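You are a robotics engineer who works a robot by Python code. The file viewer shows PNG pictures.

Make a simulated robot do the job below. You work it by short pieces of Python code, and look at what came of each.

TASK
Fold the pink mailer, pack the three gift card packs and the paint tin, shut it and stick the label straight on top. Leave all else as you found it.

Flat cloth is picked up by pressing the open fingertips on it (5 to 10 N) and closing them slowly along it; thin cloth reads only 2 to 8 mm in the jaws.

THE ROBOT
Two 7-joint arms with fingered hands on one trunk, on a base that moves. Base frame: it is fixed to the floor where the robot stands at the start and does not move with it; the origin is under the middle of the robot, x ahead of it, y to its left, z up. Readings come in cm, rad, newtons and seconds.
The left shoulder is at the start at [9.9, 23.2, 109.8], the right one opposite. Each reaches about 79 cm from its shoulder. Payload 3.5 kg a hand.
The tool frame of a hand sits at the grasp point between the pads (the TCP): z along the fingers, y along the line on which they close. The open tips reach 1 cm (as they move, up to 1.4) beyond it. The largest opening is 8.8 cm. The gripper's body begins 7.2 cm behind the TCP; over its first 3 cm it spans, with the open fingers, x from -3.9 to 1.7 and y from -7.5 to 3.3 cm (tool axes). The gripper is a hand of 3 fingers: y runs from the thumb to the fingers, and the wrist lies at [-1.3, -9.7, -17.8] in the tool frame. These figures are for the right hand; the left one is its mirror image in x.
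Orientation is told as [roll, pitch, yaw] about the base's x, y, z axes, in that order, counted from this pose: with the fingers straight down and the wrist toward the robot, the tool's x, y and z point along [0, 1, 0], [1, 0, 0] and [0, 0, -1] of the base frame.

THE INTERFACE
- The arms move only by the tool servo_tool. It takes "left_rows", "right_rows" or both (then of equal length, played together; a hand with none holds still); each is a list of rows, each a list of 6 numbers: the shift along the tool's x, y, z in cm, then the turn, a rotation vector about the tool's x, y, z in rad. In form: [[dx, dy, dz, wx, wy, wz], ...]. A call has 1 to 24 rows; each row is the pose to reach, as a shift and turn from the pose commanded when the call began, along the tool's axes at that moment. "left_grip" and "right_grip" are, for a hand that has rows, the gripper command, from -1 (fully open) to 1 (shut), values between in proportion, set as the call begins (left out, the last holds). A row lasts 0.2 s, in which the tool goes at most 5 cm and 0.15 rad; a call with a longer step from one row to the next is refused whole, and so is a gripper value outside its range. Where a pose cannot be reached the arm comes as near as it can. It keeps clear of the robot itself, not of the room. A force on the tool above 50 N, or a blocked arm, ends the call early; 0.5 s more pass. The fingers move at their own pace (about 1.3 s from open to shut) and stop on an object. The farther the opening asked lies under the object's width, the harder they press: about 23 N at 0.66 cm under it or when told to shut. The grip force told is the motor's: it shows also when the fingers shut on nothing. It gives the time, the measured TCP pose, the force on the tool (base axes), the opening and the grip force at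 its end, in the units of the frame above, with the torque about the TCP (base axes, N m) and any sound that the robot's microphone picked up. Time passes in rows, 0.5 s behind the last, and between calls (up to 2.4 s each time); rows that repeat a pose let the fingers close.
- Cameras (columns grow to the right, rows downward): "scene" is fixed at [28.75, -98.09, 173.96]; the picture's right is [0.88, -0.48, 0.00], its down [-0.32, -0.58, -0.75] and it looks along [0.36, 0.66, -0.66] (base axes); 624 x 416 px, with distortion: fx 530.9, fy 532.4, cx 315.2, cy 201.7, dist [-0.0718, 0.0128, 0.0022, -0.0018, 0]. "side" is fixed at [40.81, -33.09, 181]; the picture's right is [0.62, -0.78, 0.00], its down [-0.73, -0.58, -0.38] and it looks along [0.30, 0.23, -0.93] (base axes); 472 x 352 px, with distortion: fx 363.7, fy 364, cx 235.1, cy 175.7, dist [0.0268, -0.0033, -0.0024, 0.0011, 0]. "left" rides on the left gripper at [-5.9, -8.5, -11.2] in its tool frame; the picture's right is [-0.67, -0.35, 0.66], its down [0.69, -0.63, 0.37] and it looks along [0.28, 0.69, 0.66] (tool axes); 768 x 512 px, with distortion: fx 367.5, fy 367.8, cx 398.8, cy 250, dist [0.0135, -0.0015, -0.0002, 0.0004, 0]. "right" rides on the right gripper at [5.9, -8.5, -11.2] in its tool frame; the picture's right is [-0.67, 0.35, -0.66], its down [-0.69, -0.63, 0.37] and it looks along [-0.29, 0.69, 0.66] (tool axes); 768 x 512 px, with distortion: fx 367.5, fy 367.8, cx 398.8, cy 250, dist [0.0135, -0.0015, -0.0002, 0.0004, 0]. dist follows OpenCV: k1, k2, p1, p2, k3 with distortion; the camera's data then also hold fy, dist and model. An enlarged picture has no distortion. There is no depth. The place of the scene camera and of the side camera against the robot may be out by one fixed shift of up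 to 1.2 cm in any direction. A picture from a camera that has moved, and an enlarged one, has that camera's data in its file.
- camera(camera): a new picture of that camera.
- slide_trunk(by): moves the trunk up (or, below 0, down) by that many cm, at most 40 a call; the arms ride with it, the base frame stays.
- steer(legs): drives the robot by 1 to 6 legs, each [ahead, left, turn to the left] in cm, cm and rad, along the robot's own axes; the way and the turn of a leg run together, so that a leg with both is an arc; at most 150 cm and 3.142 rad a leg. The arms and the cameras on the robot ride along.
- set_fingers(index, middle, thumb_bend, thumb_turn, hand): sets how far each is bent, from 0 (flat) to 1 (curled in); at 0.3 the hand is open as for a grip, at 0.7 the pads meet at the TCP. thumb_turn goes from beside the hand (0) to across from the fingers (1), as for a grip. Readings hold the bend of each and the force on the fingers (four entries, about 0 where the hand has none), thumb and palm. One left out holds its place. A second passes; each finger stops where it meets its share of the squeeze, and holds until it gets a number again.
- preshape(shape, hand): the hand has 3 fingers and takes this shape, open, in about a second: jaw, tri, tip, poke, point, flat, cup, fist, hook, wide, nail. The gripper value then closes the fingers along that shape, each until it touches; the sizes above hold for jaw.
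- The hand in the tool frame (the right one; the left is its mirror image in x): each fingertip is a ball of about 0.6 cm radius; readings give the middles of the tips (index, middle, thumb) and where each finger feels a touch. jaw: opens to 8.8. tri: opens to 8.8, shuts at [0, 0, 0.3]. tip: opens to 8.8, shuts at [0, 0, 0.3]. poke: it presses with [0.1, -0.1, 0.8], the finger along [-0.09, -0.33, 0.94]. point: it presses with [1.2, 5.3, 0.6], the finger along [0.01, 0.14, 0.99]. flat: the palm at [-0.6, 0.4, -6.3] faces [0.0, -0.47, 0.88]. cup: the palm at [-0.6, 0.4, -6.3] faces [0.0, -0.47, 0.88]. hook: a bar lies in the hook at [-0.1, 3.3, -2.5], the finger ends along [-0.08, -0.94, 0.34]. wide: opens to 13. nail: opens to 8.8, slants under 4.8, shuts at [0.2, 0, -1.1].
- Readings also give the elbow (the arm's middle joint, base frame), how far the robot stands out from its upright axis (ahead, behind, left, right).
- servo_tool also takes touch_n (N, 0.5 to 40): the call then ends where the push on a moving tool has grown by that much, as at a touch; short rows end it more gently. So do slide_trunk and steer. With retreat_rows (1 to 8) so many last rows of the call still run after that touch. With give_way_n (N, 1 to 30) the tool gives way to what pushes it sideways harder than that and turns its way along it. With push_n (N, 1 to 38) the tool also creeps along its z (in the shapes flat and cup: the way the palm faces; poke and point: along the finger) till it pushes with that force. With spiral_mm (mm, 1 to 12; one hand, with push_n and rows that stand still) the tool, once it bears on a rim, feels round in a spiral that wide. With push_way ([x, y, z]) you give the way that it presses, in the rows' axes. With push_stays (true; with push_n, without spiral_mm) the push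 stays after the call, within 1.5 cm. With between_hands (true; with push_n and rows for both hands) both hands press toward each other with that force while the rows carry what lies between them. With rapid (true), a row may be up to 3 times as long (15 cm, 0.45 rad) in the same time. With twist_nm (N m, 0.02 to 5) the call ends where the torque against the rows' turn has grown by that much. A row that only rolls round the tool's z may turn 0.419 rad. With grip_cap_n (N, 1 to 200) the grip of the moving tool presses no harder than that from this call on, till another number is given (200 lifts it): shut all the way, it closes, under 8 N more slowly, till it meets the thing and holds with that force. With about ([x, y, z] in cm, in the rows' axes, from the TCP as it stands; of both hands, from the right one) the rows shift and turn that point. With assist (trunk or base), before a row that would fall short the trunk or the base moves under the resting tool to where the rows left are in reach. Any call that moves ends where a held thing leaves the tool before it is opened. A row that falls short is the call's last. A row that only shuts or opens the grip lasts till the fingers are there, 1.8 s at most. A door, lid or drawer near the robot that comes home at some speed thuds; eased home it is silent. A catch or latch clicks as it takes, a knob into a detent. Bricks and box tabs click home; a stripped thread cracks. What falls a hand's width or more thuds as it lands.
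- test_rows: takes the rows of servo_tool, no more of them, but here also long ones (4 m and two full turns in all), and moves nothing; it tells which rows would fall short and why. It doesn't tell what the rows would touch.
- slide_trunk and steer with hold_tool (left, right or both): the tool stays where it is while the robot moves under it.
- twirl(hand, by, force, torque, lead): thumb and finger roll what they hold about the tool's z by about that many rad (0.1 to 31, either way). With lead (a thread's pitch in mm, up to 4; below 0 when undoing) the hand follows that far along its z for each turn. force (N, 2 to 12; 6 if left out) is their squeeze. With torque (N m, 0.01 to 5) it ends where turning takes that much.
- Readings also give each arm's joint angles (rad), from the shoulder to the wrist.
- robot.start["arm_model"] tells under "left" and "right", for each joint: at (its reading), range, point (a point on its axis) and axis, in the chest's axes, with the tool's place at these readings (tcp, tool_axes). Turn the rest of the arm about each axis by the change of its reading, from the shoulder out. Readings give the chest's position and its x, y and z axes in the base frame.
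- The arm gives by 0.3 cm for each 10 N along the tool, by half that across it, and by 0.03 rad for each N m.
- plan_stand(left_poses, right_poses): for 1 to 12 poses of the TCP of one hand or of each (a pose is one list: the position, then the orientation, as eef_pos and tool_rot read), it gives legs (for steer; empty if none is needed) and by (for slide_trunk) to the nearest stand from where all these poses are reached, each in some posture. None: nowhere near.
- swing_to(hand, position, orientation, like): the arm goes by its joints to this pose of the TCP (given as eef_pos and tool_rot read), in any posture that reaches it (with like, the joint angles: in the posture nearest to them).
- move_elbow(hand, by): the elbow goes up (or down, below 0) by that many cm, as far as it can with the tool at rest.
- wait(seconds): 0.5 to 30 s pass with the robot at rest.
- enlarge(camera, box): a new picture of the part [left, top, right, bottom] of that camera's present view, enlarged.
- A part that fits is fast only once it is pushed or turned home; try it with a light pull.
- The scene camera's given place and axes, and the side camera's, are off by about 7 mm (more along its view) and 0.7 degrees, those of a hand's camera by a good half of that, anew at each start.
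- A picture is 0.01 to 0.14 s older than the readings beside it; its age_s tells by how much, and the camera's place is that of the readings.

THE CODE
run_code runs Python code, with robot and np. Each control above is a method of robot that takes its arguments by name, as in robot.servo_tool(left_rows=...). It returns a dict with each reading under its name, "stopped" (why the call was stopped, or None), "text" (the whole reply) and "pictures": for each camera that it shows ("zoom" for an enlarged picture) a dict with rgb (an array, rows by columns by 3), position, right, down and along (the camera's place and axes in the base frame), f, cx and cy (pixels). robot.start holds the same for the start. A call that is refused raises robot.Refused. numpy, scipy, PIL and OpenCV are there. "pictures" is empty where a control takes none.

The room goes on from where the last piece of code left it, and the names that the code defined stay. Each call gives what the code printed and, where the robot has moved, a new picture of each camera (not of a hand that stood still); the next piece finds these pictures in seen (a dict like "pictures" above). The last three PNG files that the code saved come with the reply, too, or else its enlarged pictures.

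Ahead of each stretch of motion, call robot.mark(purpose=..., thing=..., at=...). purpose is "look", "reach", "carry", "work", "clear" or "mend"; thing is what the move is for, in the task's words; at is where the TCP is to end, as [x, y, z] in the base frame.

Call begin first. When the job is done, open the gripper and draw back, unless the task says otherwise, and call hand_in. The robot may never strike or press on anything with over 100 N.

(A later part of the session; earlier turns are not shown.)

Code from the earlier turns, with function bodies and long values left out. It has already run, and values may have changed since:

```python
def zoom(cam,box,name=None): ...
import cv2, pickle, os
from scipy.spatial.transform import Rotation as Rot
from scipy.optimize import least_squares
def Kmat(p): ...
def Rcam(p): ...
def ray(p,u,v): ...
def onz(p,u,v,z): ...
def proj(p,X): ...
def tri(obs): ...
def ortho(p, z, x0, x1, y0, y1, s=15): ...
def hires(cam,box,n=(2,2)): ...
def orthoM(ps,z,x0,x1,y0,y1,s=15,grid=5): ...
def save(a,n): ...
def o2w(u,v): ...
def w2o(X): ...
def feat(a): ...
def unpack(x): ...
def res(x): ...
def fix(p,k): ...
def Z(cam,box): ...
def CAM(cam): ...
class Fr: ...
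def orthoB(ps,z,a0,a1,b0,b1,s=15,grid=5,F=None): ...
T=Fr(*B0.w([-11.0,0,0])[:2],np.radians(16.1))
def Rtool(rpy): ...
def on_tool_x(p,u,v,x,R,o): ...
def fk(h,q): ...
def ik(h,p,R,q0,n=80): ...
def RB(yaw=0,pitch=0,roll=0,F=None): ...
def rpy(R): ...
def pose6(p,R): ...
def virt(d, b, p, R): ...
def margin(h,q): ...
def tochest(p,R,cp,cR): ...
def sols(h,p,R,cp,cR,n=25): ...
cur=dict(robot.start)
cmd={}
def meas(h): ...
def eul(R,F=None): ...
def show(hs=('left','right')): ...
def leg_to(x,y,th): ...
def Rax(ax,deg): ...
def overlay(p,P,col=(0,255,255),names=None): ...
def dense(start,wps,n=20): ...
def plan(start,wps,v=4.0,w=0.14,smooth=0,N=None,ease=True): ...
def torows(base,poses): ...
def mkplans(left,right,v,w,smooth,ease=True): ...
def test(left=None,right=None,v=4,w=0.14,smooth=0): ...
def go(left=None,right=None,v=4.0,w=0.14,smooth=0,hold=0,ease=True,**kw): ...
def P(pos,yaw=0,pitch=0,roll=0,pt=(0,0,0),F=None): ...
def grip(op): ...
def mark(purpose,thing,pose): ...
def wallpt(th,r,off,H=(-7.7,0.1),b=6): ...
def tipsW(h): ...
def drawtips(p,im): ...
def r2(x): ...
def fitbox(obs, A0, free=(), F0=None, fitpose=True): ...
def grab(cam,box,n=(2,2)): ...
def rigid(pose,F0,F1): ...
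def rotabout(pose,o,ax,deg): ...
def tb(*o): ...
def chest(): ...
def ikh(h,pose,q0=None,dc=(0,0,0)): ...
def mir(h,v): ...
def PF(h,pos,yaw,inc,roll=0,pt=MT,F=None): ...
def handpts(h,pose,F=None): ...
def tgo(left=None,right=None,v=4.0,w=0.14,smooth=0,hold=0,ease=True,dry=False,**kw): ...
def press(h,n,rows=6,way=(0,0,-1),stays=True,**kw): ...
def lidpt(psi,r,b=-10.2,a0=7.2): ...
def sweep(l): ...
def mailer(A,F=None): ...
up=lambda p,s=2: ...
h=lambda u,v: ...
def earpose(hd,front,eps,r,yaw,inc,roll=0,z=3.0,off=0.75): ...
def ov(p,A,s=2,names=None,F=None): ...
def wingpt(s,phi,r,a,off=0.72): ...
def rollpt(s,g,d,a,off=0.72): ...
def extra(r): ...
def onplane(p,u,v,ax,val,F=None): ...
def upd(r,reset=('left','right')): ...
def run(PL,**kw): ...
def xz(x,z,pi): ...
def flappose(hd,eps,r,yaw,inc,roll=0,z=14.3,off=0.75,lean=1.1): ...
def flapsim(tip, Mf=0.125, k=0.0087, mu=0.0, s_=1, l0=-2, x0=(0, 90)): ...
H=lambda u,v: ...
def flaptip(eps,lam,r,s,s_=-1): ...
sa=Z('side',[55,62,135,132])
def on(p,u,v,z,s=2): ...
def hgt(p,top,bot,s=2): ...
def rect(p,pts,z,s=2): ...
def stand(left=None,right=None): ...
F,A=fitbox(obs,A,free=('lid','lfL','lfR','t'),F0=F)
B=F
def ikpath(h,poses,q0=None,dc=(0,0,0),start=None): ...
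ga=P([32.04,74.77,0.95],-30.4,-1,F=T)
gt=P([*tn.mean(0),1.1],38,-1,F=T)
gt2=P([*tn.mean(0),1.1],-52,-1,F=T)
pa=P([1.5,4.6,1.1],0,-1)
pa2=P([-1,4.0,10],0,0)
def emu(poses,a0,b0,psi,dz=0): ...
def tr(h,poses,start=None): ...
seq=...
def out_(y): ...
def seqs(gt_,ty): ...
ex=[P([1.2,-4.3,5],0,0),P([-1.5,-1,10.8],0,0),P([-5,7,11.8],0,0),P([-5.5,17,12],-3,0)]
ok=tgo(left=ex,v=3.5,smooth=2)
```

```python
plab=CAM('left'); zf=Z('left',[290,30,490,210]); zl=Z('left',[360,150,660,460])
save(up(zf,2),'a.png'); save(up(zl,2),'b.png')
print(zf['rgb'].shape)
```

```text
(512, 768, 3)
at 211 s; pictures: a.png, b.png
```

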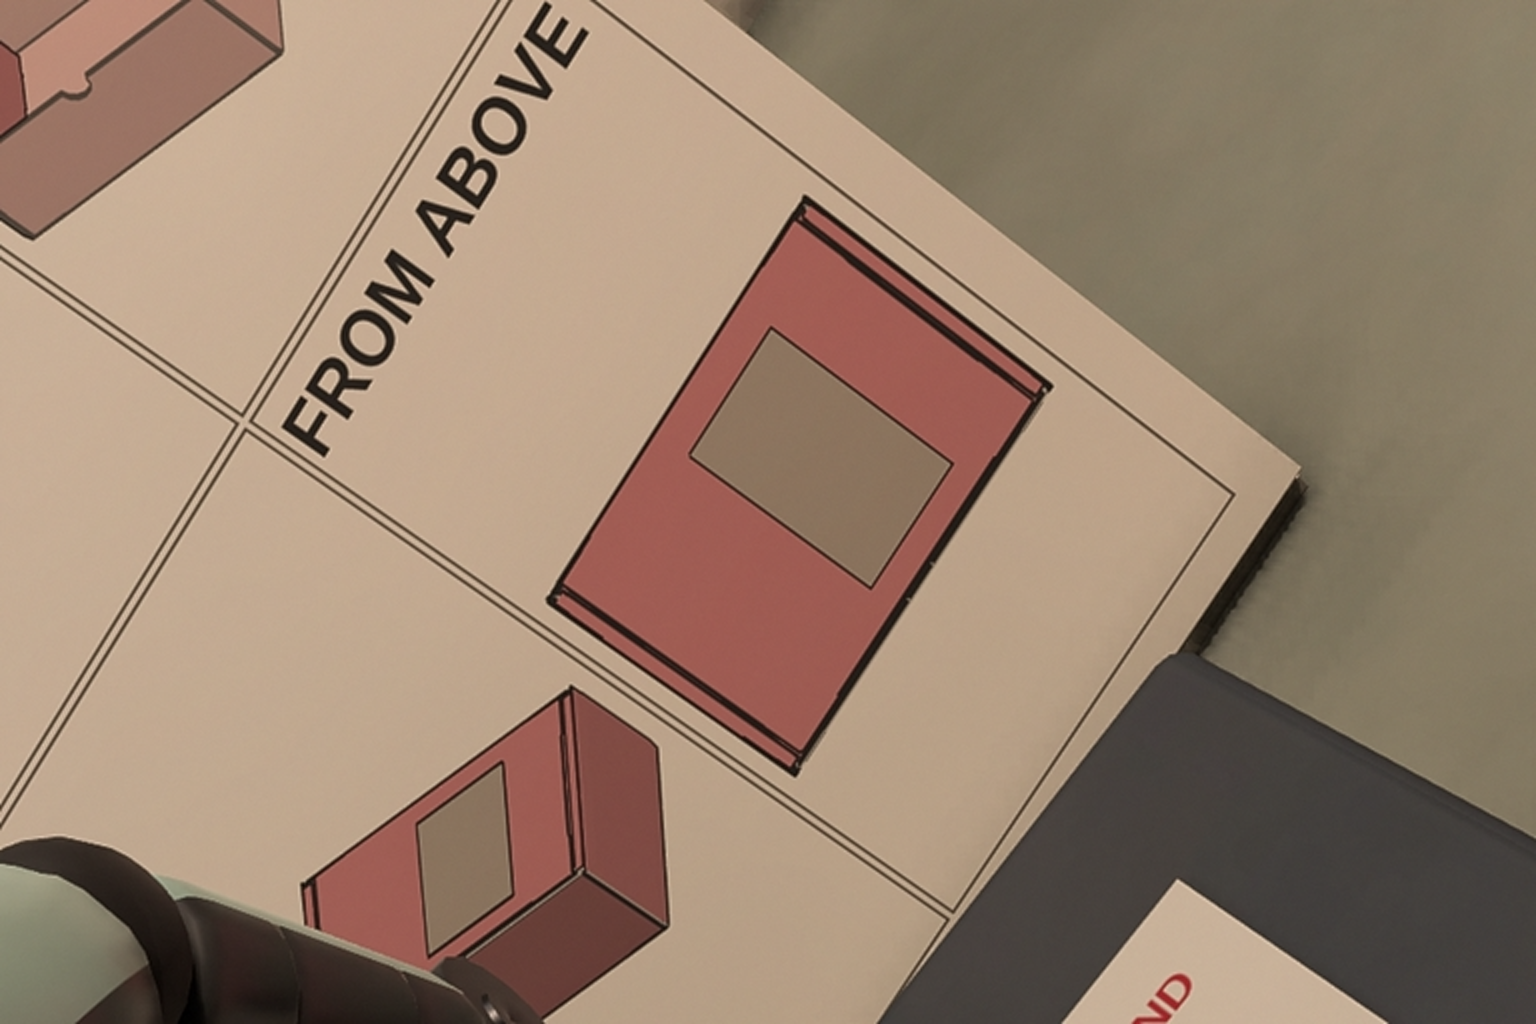

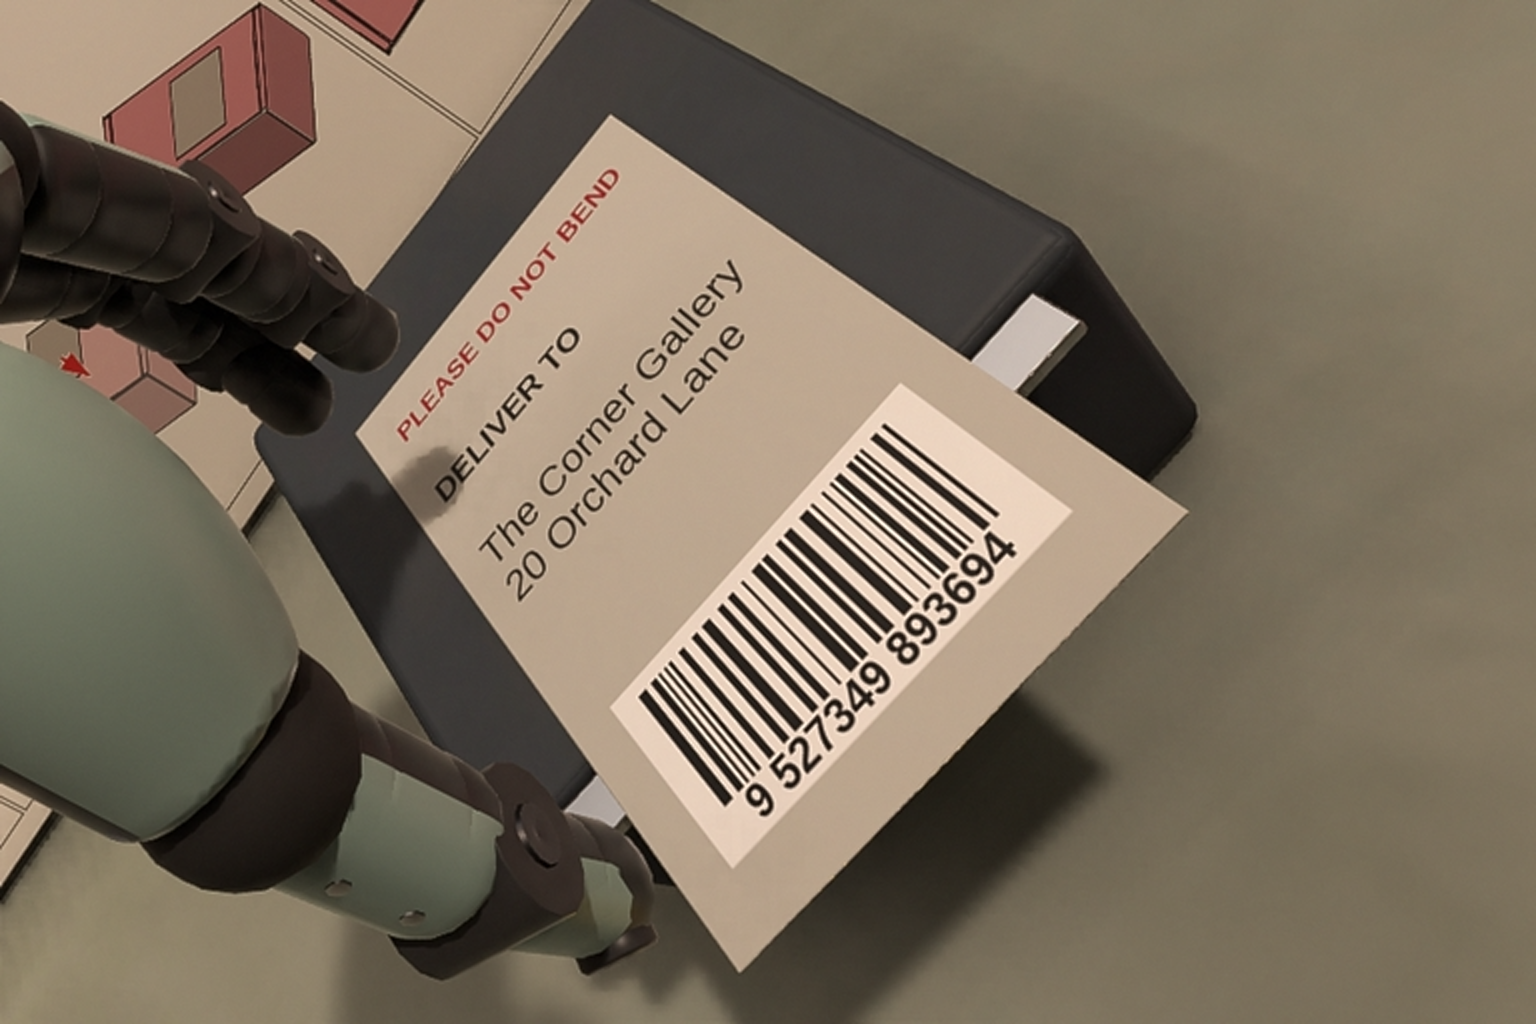

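```python
Hm=cv2.getPerspectiveTransform(np.float32([(549,600),(805,199),(1050,386),(796,773)]),np.float32([(7.85,11.95),(7.85,-11.95),(-7.85,-11.95),(-7.85,11.95)]))
lc=cv2.perspectiveTransform(np.float32([[(689,457),(771,327),(953,464),(871,589)]]),Hm)[0]; print(lc.round(2),lc.mean(0))
for z in (7.3,7.5,7.7): LB=rect(zl,[(356,433),(610,114),(1189,511),(740,973)],z)
print(on(zl,1032,294,7.4).round(2),on(zl,1083,325,7.4).round(2))
g0=P([30.5,74.0,6.5],-30,0,F=T); g1=P([32.04,74.77,2.2],-30.4,-1,F=T)
ok=tgo(left=[P([20,52,11.5],-18,0,F=T),P([24,67,10.5],-26,0,F=T),g0,g1],v=3.6,smooth=2,lg=grip(7.5))
p,R=meas('left'); print(T.l(p),T.l(p+np.array(cur['left_fingertips'])@R.T).round(2),cur['left_joint angles'])
pl=CAM('left'); save(up(pl,2),'a.png')
```

```text
[[ 5.78  1.87]
 [ 5.83 -5.85]
 [-5.84 -5.8 ]
 [-5.83  1.86]] [-0.01 -1.98]
[[24.19, 38.38], [23.51, 30.69], [11.95, 31.72], [12.63, 39.42]]
 c [18.07 35.05] len [np.float64(7.72), np.float64(11.61), np.float64(7.73), np.float64(11.61)] ang [np.float64(-95.0), np.float64(174.9), np.float64(85.0), np.float64(-5.2)]
[[23.97, 38.32], [23.3, 30.73], [11.89, 31.75], [12.56, 39.35]]
 c [17.93 35.04] len [np.float64(7.62), np.float64(11.46), np.float64(7.63), np.float64(11.46)] ang [np.float64(-95.0), np.float64(174.9), np.float64(85.0), np.float64(-5.2)]
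[[23.75, 38.26], [23.09, 30.77], [11.82, 31.77], [12.49, 39.28]]
 c [17.79 35.02] len [np.float64(7.52), np.float64(11.31), np.float64(7.54), np.float64(11.31)] ang [np.float64(-95.0), np.float64(174.9), np.float64(85.0), np.float64(-5.2)]
[14.95 30.32  7.4 ] [14.17 30.39  7.4 ]
>> ["left joints allow a turn about the tool's z of: [0.524, -0.349]"]
[31.99 74.71  2.1 ] [[35.52 72.18  1.92]
 [36.09 73.29  1.93]
 [28.24 76.9   1.74]] [0.869, 1.41, -1.347, 1.035, 2.73, -0.609, -0.916]
at 215 s; pictures: scene, left, side, a.png
```

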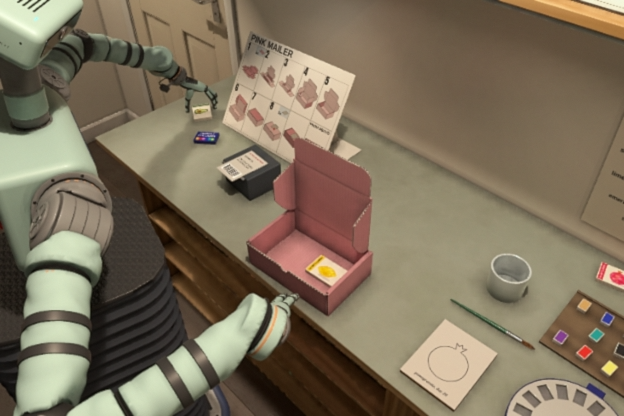

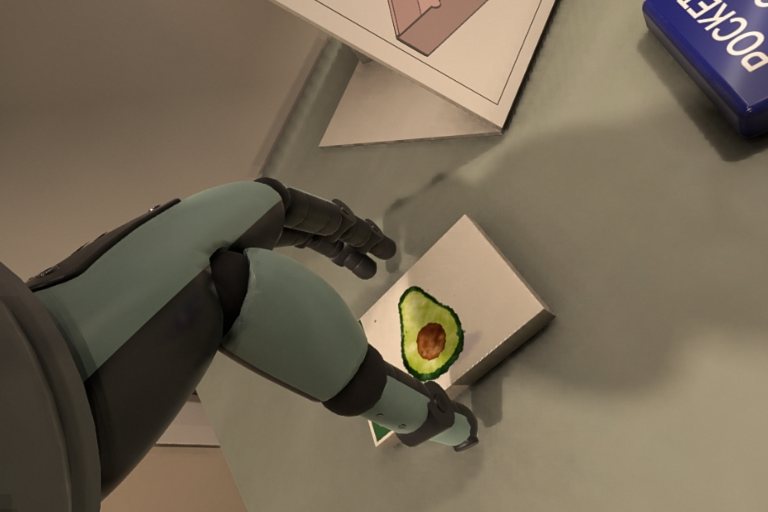

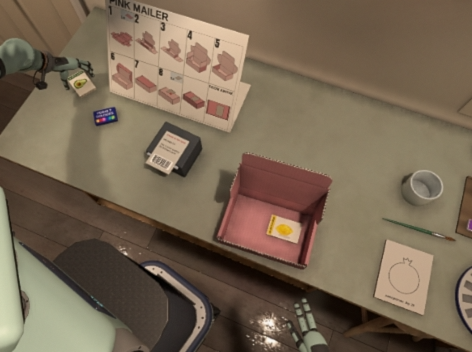

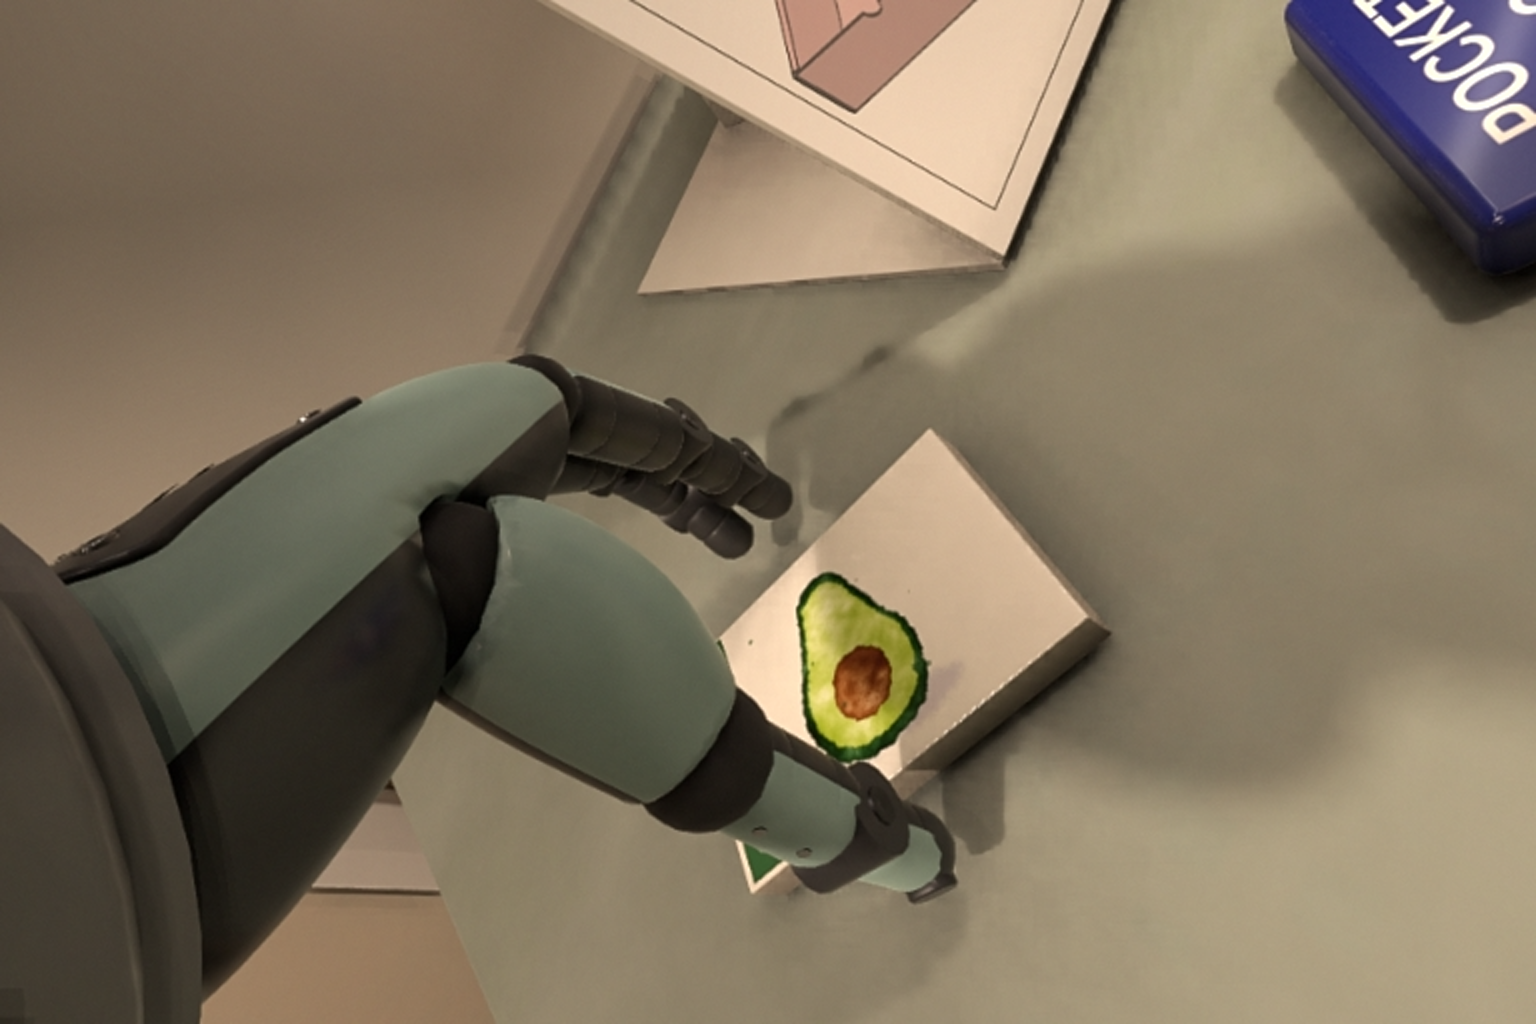

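```python
X=np.array([on(pl,u,v,1.04)[:2] for u,v in [(931,429),(1088,616),(753,891)]]); c=(X[0]+X[2])/2; e=X[0]-X[1]; e2=X[1]-X[2]
print(X.round(2),c,np.degrees(np.arctan2(e[1],e[0])),np.degrees(np.arctan2(e2[1],e2[0]))+90,np.linalg.norm(e),np.linalg.norm(e2))
cmd['left']=meas('left')
ga=P([*c,0.9],-30.6,-0.3,F=T)
back=[P([30,73.5,5],-30,0,F=T),P([23,64,11.3],-24,0,F=T),P([19,44,11.5],-10,0,F=T),P([11,27,11.5],-2,0,F=T),P([-4.8,13,11.3],0,0),P([-3.8,6,11],0,0),P([0.3,4.6,8.5],0,0),P([1.6,4.6,4.5],0,0),P([1.6,4.6,1.9],0,-0.5)]
print(tgo(left=[ga]+back,v=3.3,smooth=0,dry=True))
print(tgo(left=[ga]+back,v=3.3,smooth=2,dry=True))
```

```text
[[32.37 69.44]
 [27.38 72.34]
 [31.85 79.98]] [32.11 74.71] -30.188691809082062 -30.34664325632548 5.773419783049138 8.849252061604224
30 rows; every row is in reach
True
29 rows; every row is in reach
True
at 215 s; pictures: scene, side
```

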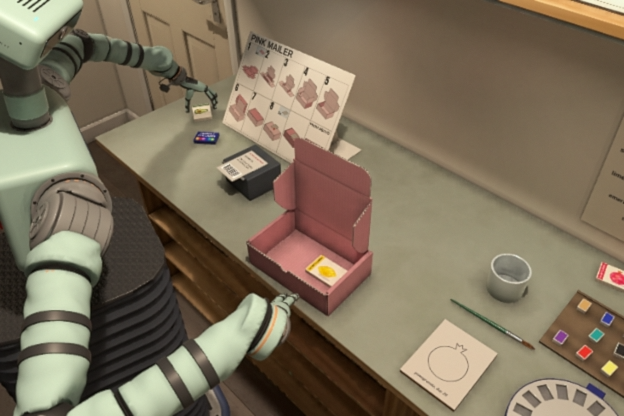

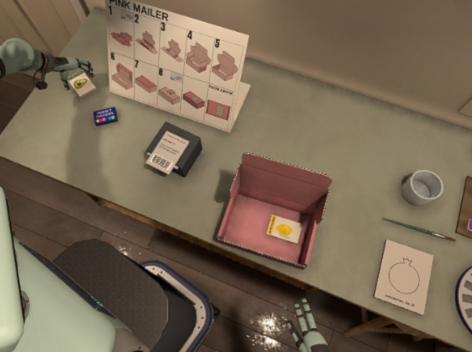

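```python
def tipsT(h):
    p,R=meas(h); return T.l(p+np.array(cur[h+'_fingertips'])@R.T).round(2).tolist()
ga=P([*c,0.95],-30.3,0,F=T)
r=go(left=[ga],v=0.5,touch_n=2); print(tipsT('left'),cur['left_finger forces'])
r=run({'left':[cmd['left']]*4},lg=1,grip_cap_n=12)
print(tipsT('left'),cur['left_opening'],cur['left_finger forces'],cur['left_force'])
if 5<cur['left_opening']<6.2:
    mark('carry','avocado gift card pack',back[-1])
    ok=tgo(left=back[:1],v=2.0); print(tipsT('left'),cur['left_opening'],cur['left_finger forces'],cur['left_joint angles'])
```

```text
>> ["left joints allow a turn about the tool's z of: [0.349, -0.349]"]
[[35.68, 72.17, 0.82], [36.26, 73.28, 0.82], [28.43, 76.95, 0.74]] [0.0, 0.1, 0.0, 0.1, 0.0, 0.1]
>> ["left joints allow a turn about the tool's z of: [0.349, -0.349]"]
[[34.58, 72.68, 0.73], [35.28, 73.92, 0.75], [29.26, 76.45, 0.77]] 5.35 [7.2, 4.1, 0.1, 0.0, 11.3, 0.0] [1.0, -0.2, -0.9]
>> ["left joints allow a turn about the tool's z of: [0.873, -0.175]"]
[[32.43, 71.5, 4.63], [33.12, 72.73, 4.66], [27.1, 75.26, 4.68]] 5.35 [7.2, 4.1, 0.0, 0.1, 11.3, 0.1] [0.81, 1.546, -1.227, 1.269, 2.508, -0.578, -0.695]
at 219 s; pictures: scene, left, side
```

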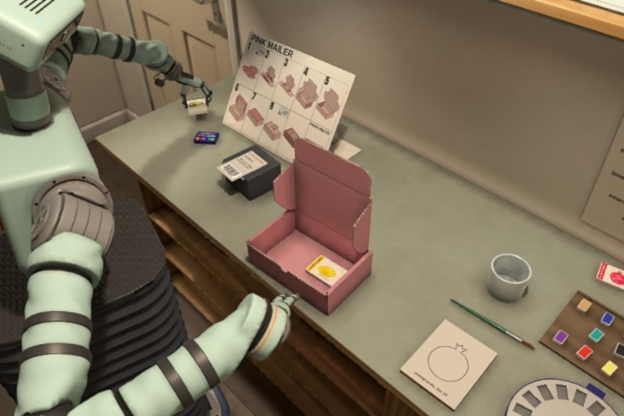

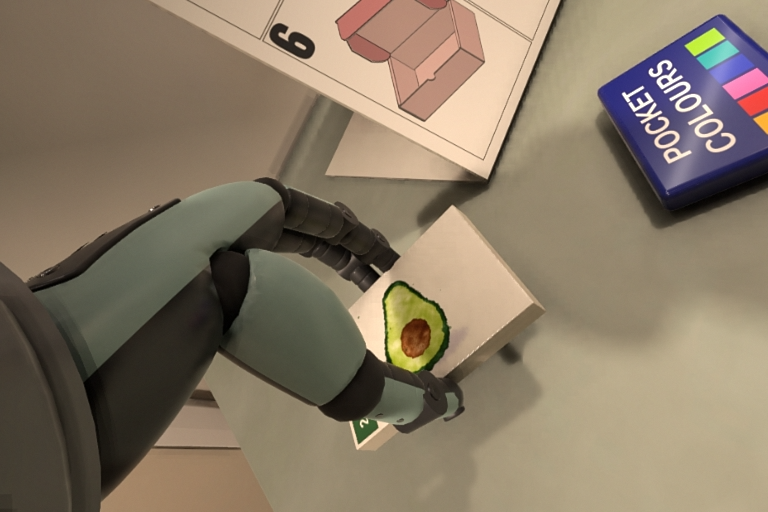

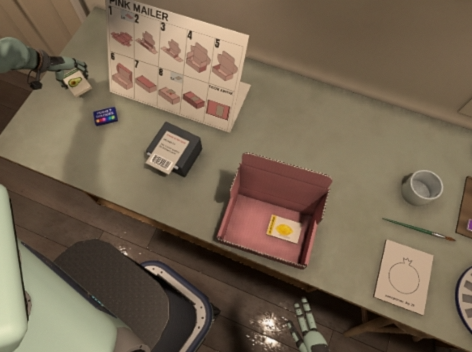

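```python
pl=CAM('left'); ptin=pl; p,R=meas('left')
def inhand(pic,uvs,h,size=(5.77,8.78)):
    p,R=meas(h); o=np.array(pic['position']); rays=[ray(pic,u,v) for u,v in uvs]
    def f(x):
        Rr=Rot.from_rotvec(x[3:]).as_matrix(); s=1 if h=='left' else -1
        C=np.array([[-s*size[1]/2,size[0]/2,0],[-s*size[1]/2,-size[0]/2,0],[s*size[1]/2,-size[0]/2,0]])
        W=p+(x[:3]+C@Rr.T)@R.T
        return np.r_[np.concatenate([np.cross(w-o,d) for w,d in zip(W,rays)]),x[3:]*0.3]
    s=least_squares(f,np.zeros(6)); print('in hand',s.x[:3].round(2),np.degrees(s.x[3:]).round(1)); return s.x
x=inhand(pl,[(452,205.5),(536,303),(358.5,450)],'left')
zs=Z('side',[255,200,315,255]); save(up(zs,2),'a.png')
```

```text
in hand [-0.07  0.1  -0.11] [-1.7  1.7 -0.7]
at 219 s; pictures: a.png
```

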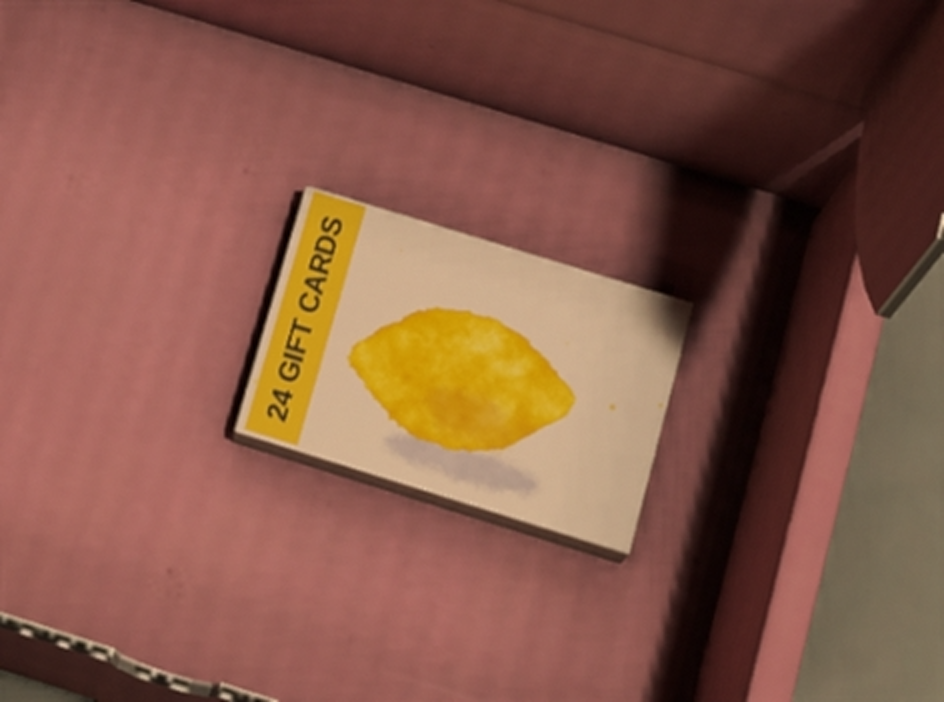

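```python
LM=np.array([B.l(T.w(on(zs,u,v,1.25)))[:2] for u,v in [(305,186),(693,304),(629,557),(234,431)]]); print(LM.round(2),LM.mean(0))
back=[P([23,64,11.3],-24,0,F=T),P([19,44,11.5],-10,0,F=T),P([11,27,11.5],-2,0,F=T),P([-5.2,14,11.3],0,0),P([-4.4,6,11.2],0,0),P([0.3,4.7,8.8],0,0),P([1.5,4.8,4.5],0,0),P([1.5,4.8,1.9],0,0)]
PL,n=mkplans(back,None,3.6,0.14,2); print([B.l(p[0]).round(1).tolist() for p in PL['left']])
ok=tgo(left=back,v=3.6,smooth=2)
show(['left'])
pl=CAM('left'); save(ov(pl,A,2,names=['base','b','f']),'a.png')
```

```text
[[ 4.5  -0.04]
 [ 4.53 -8.87]
 [-1.31 -8.91]
 [-1.28 -0.07]] [ 1.61 -4.47]
[[25.1, 69.4, 5.9], [23.1, 67.1, 7.6], [21.1, 64.7, 9.2], [19.1, 62.4, 10.8], [17.8, 59.2, 11.3], [16.9, 55.9, 11.4], [15.9, 52.5, 11.4], [15.0, 49.1, 11.4], [14.0, 45.7, 11.5], [13.0, 42.4, 11.5], [11.4, 39.3, 11.5], [9.6, 36.3, 11.5], [7.9, 33.2, 11.5], [6.2, 30.2, 11.5], [4.4, 27.1, 11.5], [2.5, 24.2, 11.5], [0.4, 21.4, 11.4], [-1.7, 18.6, 11.4], [-3.8, 15.8, 11.3], [-5.1, 12.7, 11.3], [-4.7, 9.2, 11.2], [-4.1, 5.9, 11.0], [-1.1, 5.1, 9.5], [0.8, 4.7, 6.9], [1.5, 4.8, 3.5], [1.5, 4.8, 1.9]]
>> ["left joints allow a turn about the tool's z of: [5.76, -0.349]"]
>> ["left joints allow a turn about the tool's z of: [1.396, -0.175]"]
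t 225.9 stopped: None []
left tcp [1.08 4.97 2.12] ypr [-0.4 -0.  -0.1] F [ 0.67  0.07 -0.8 ] open 5.12 gf 11.9 ff [7.1, 4.2, 0.0, 0.1, 11.1, 0.1]
   tips [4.19 4.42 1.79] [4.17 5.84 1.82] [-2.3   5.02  1.93] q [ 1.54 -0.13 -1.62  1.06  1.38 -1.73  2.52] el [-4. 33. 30.]
at 226 s; pictures: scene, left, side, a.png
```

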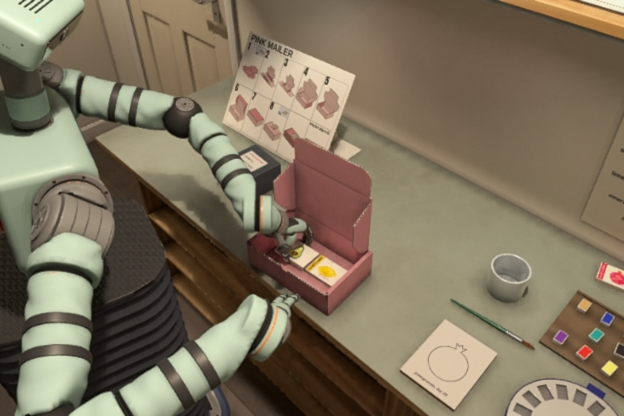

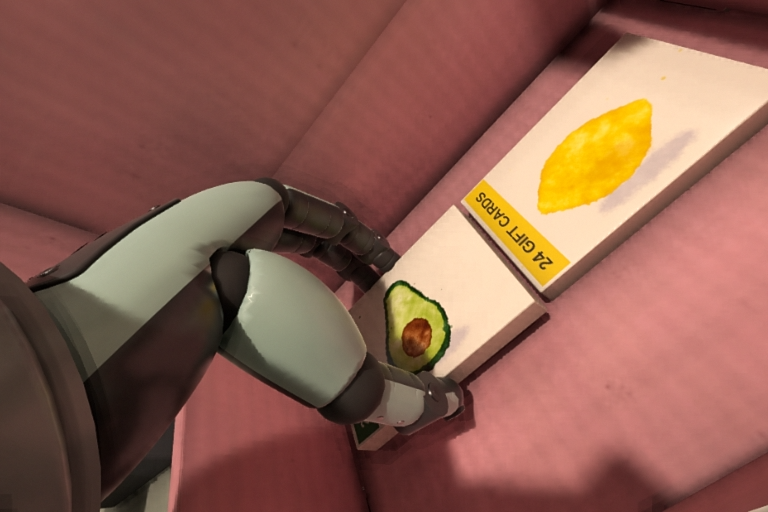

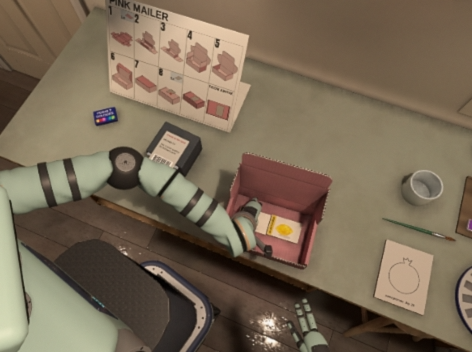

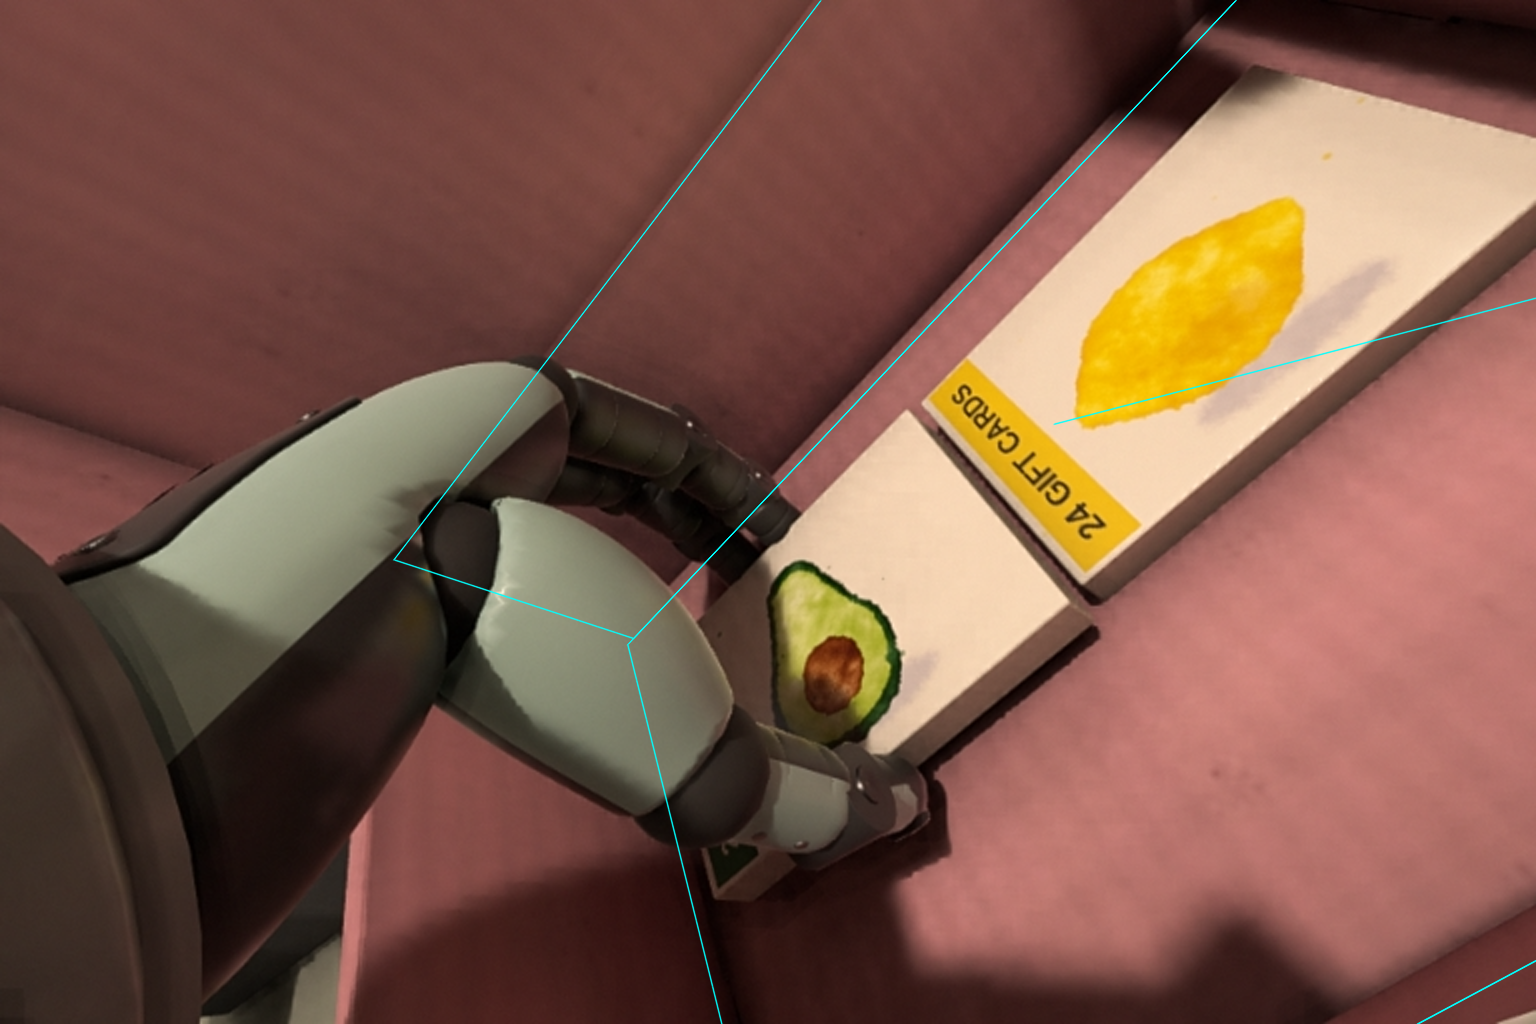

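```python
cmd['left']=meas('left')
r=go(left=[P([1.4,4.8,1.0],0,0)],v=0.45,touch_n=2)
show(['left'])
cmd['left']=meas('left'); p,R=cmd['left']
mark('clear','avocado gift card pack',P([-4.5,7,11.5],0,0))
r=run({'left':[(p+np.array([0,0,0.05]),R)]*2},lg=grip(7.0))
show(['left'])
for (u,v),(u2,v2) in [((649,551),(703,42)),((558,573),(740,83)),((619,558),(716,55))]:
    X,e=tri([(sa,u/2-0.25,v/2-0.25),(ptin,u2,v2)]); print(T.l(X).round(2),e)
save(up(ptin,3)[:720,1700:],'a.png')
```

```text
>> ["left joints allow a turn about the tool's z of: [1.396, -0.175]", "stopped in row 4 (left hand): the force on the tool changed by as much as was asked; the commanded pose now lies on the row's line, as far along as the tool got"]
SHORT/STOP stopped in row 4 (left hand): the force on the tool changed by as much as was asked; the commanded pose now lies on the row's line, as far along as the tool got
t 227.3 stopped: stopped in row 4 (left hand): the force on the tool changed by as much as was asked; the commanded pose now lies on the row's line, as far along as the tool got []
left tcp [1.44 4.85 1.19] ypr [0.  0.1 0.1] F [-0.6  -0.74 -0.3 ] open 5.08 gf 11.8 ff [7.0, 4.3, 0.0, 0.0, 11.2, 0.0]
   tips [4.55 4.32 0.86] [4.52 5.74 0.89] [-2.04  4.86  0.9 ] q [ 1.52 -0.14 -1.63  1.01  1.36 -1.71  2.5 ] el [-5. 33. 30.]
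>> ["left joints allow a turn about the tool's z of: [1.396, -0.175]"]
t 228.7 stopped: None []
left tcp [1.44 4.86 1.18] ypr [0.  0.1 0.1] F [ 0.61  0.2  -0.2 ] open 6.95 gf 0.0 ff [0.1, 0.0, 0.0, 0.0, 0.0, 0.0]
   tips [5.57 4.37 0.85] [5.57 5.72 0.91] [-2.82  4.88  1.02] q [ 1.52 -0.14 -1.63  1.01  1.36 -1.71  2.5 ] el [-5. 33. 30.]
[24.53 58.46  1.51] [0.07, 0.07]
[22.83 60.69  1.53] [0.15, 0.15]
[23.95 59.21  1.51] [0.07, 0.07]
at 229 s; pictures: scene, left, side, a.png
```

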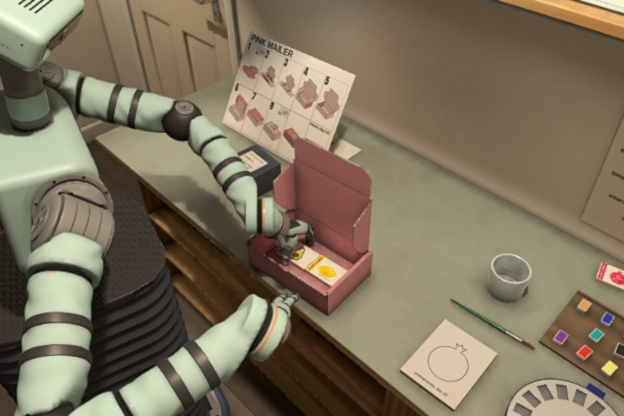

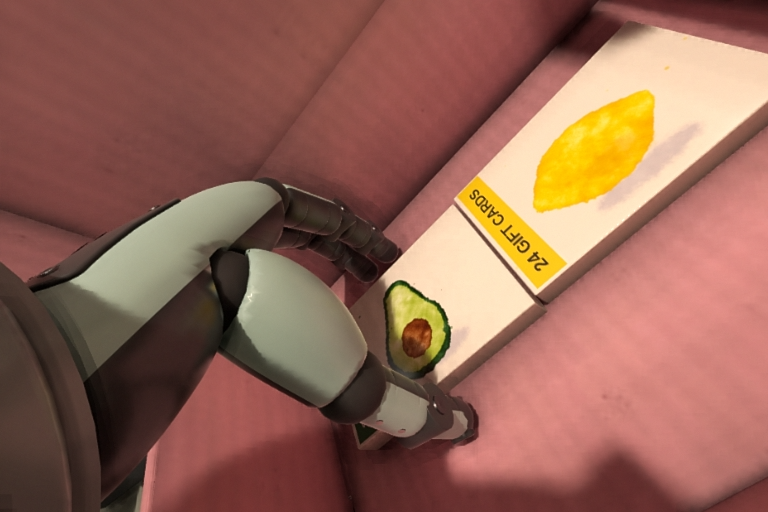

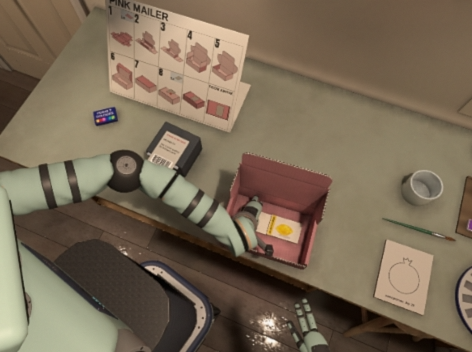

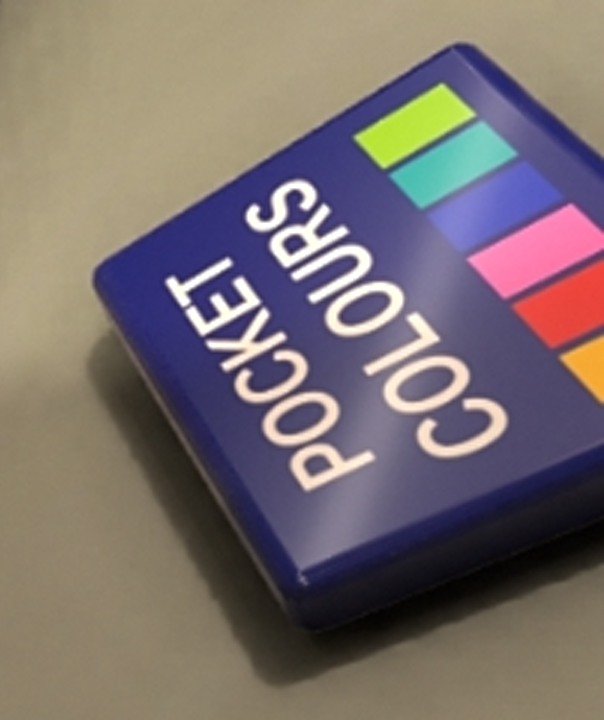

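```python
cmd['left']=meas('left')
tc=np.array([24.05,61.05])
ex=[P([1.2,4.8,5],0,0),P([-1.0,5,9.5],0,0),P([-4.8,7.5,11.4],0,0),P([-5.5,14,11.4],0,0),P([11,27,11.5],8,0,F=T),P([19,44,11.5],22,0,F=T),P([23.3,59,8],37,0,F=T),P([*tc,2.9],38,0,F=T)]
gt=P([*tc,1.05],38,0,F=T)
back=[P([23,59,6],37,0,F=T),P([19,46,11.5],22,0,F=T),P([11,27,11.5],8,0,F=T),P([-5.2,14,11.3],0,0),P([-4.4,6,11.2],0,0),P([0.3,4.7,8.8],0,0),P([1.4,4.7,5.5],0,0),P([1.4,4.7,3.1],0,0)]
print(tr('left',ex+[gt]+back))
mark('reach','paint tin',gt)
ok=tgo(left=ex,v=3.6,smooth=2)
print(tipsT('left'),cur['left_joint angles'])
pl=CAM('left'); save(up(pl,2),'a.png')
```

```text
every row is in reach
>> ["left joints allow a turn about the tool's z of: [6.283, -0.524]"]
[[27.67, 63.3, 2.72], [26.84, 64.36, 2.77], [20.77, 58.51, 2.86]] [1.508, 1.316, -2.082, 1.892, 1.059, -1.239, 2.618]
at 234 s; pictures: scene, left, side, a.png
```

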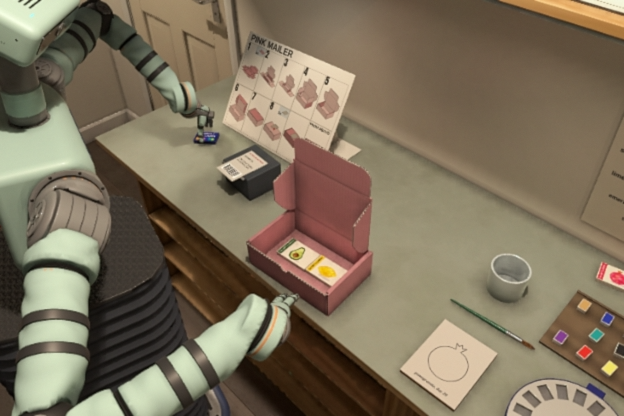

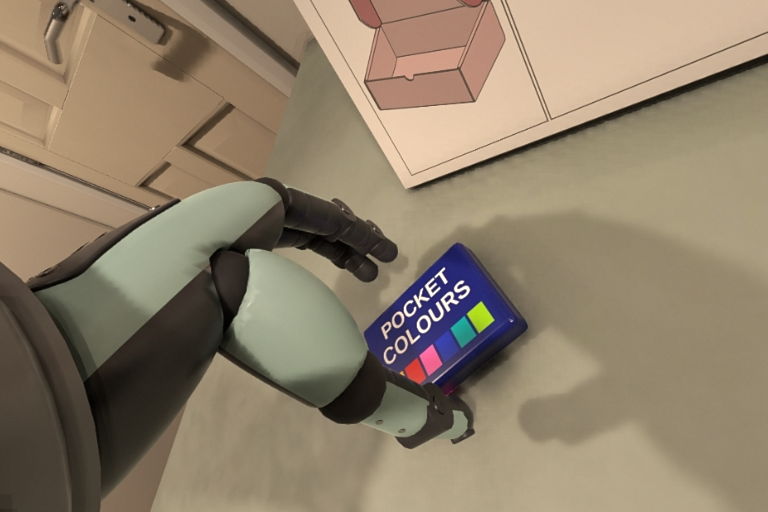

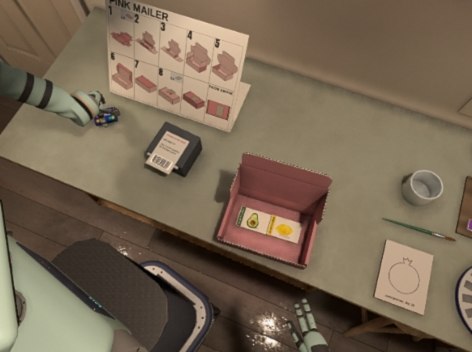

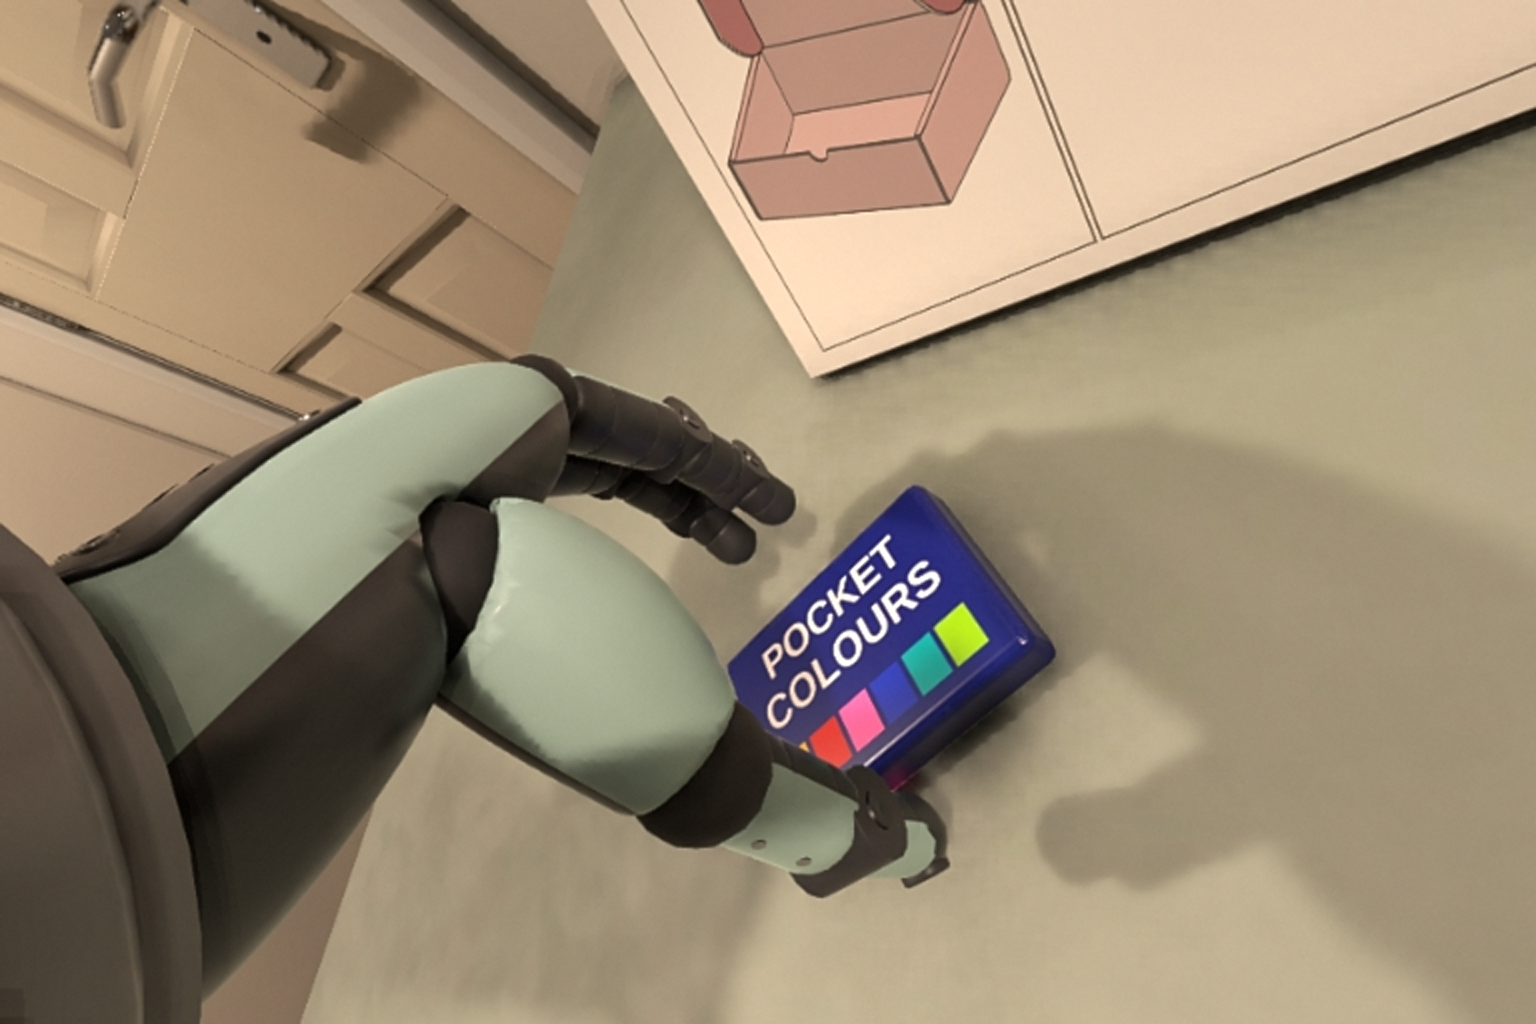

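```python
print(on(pl,916,484,1.4).round(2),on(pl,1026,642,1.4).round(2))
gt=P([*tc,1.12],38,-0.3,F=T)
r=go(left=[gt],v=0.9); print(tipsT('left'),cur['left_finger forces'])
r=run({'left':[cmd['left']]*4},lg=1,grip_cap_n=12)
print(tipsT('left'),cur['left_opening'],cur['left_finger forces'],cur['left_force'])
if 4.2<cur['left_opening']<5.2 and cur['left_finger forces'][4]>7:
    mark('carry','paint tin',back[-1])
    ok=tgo(left=back,v=3.4,smooth=2); show(['left'])
pl=CAM('left'); save(up(pl,2),'a.png')
```

```text
[28.01 59.95  1.4 ] [24.24 57.15  1.4 ]
>> ["left joints allow a turn about the tool's z of: [6.283, -0.524]"]
[[27.65, 63.11, 0.93], [26.82, 64.17, 0.98], [20.71, 58.35, 1.05]] [0.0, 0.1, 0.0, 0.0, 0.0, 0.1]
>> ["left joints allow a turn about the tool's z of: [6.283, -0.524]"]
[[26.71, 62.29, 0.92], [25.83, 63.37, 0.95], [21.8, 59.15, 0.9]] 4.39 [7.3, 4.0, 0.0, 0.0, 11.3, 0.0] [0.6, 0.6, -0.1]
>> ["left joints allow a turn about the tool's z of: [1.396, -0.175]"]
t 242.7 stopped: None []
left tcp [1.17 4.54 3.2 ] ypr [-0.1 -0.2 -0.2] F [-0.36 -0.4  -1.6 ] open 4.37 gf 12.4 ff [7.5, 4.0, 0.0, 0.1, 11.5, 0.1]
   tips [3.94 3.99 2.89] [4.03 5.36 2.92] [-1.73  4.52  2.96] q [ 1.57 -0.14 -1.65  1.03  1.41 -1.69  2.52] el [-5. 33. 32.]
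at 243 s; pictures: scene, left, side, a.png
```

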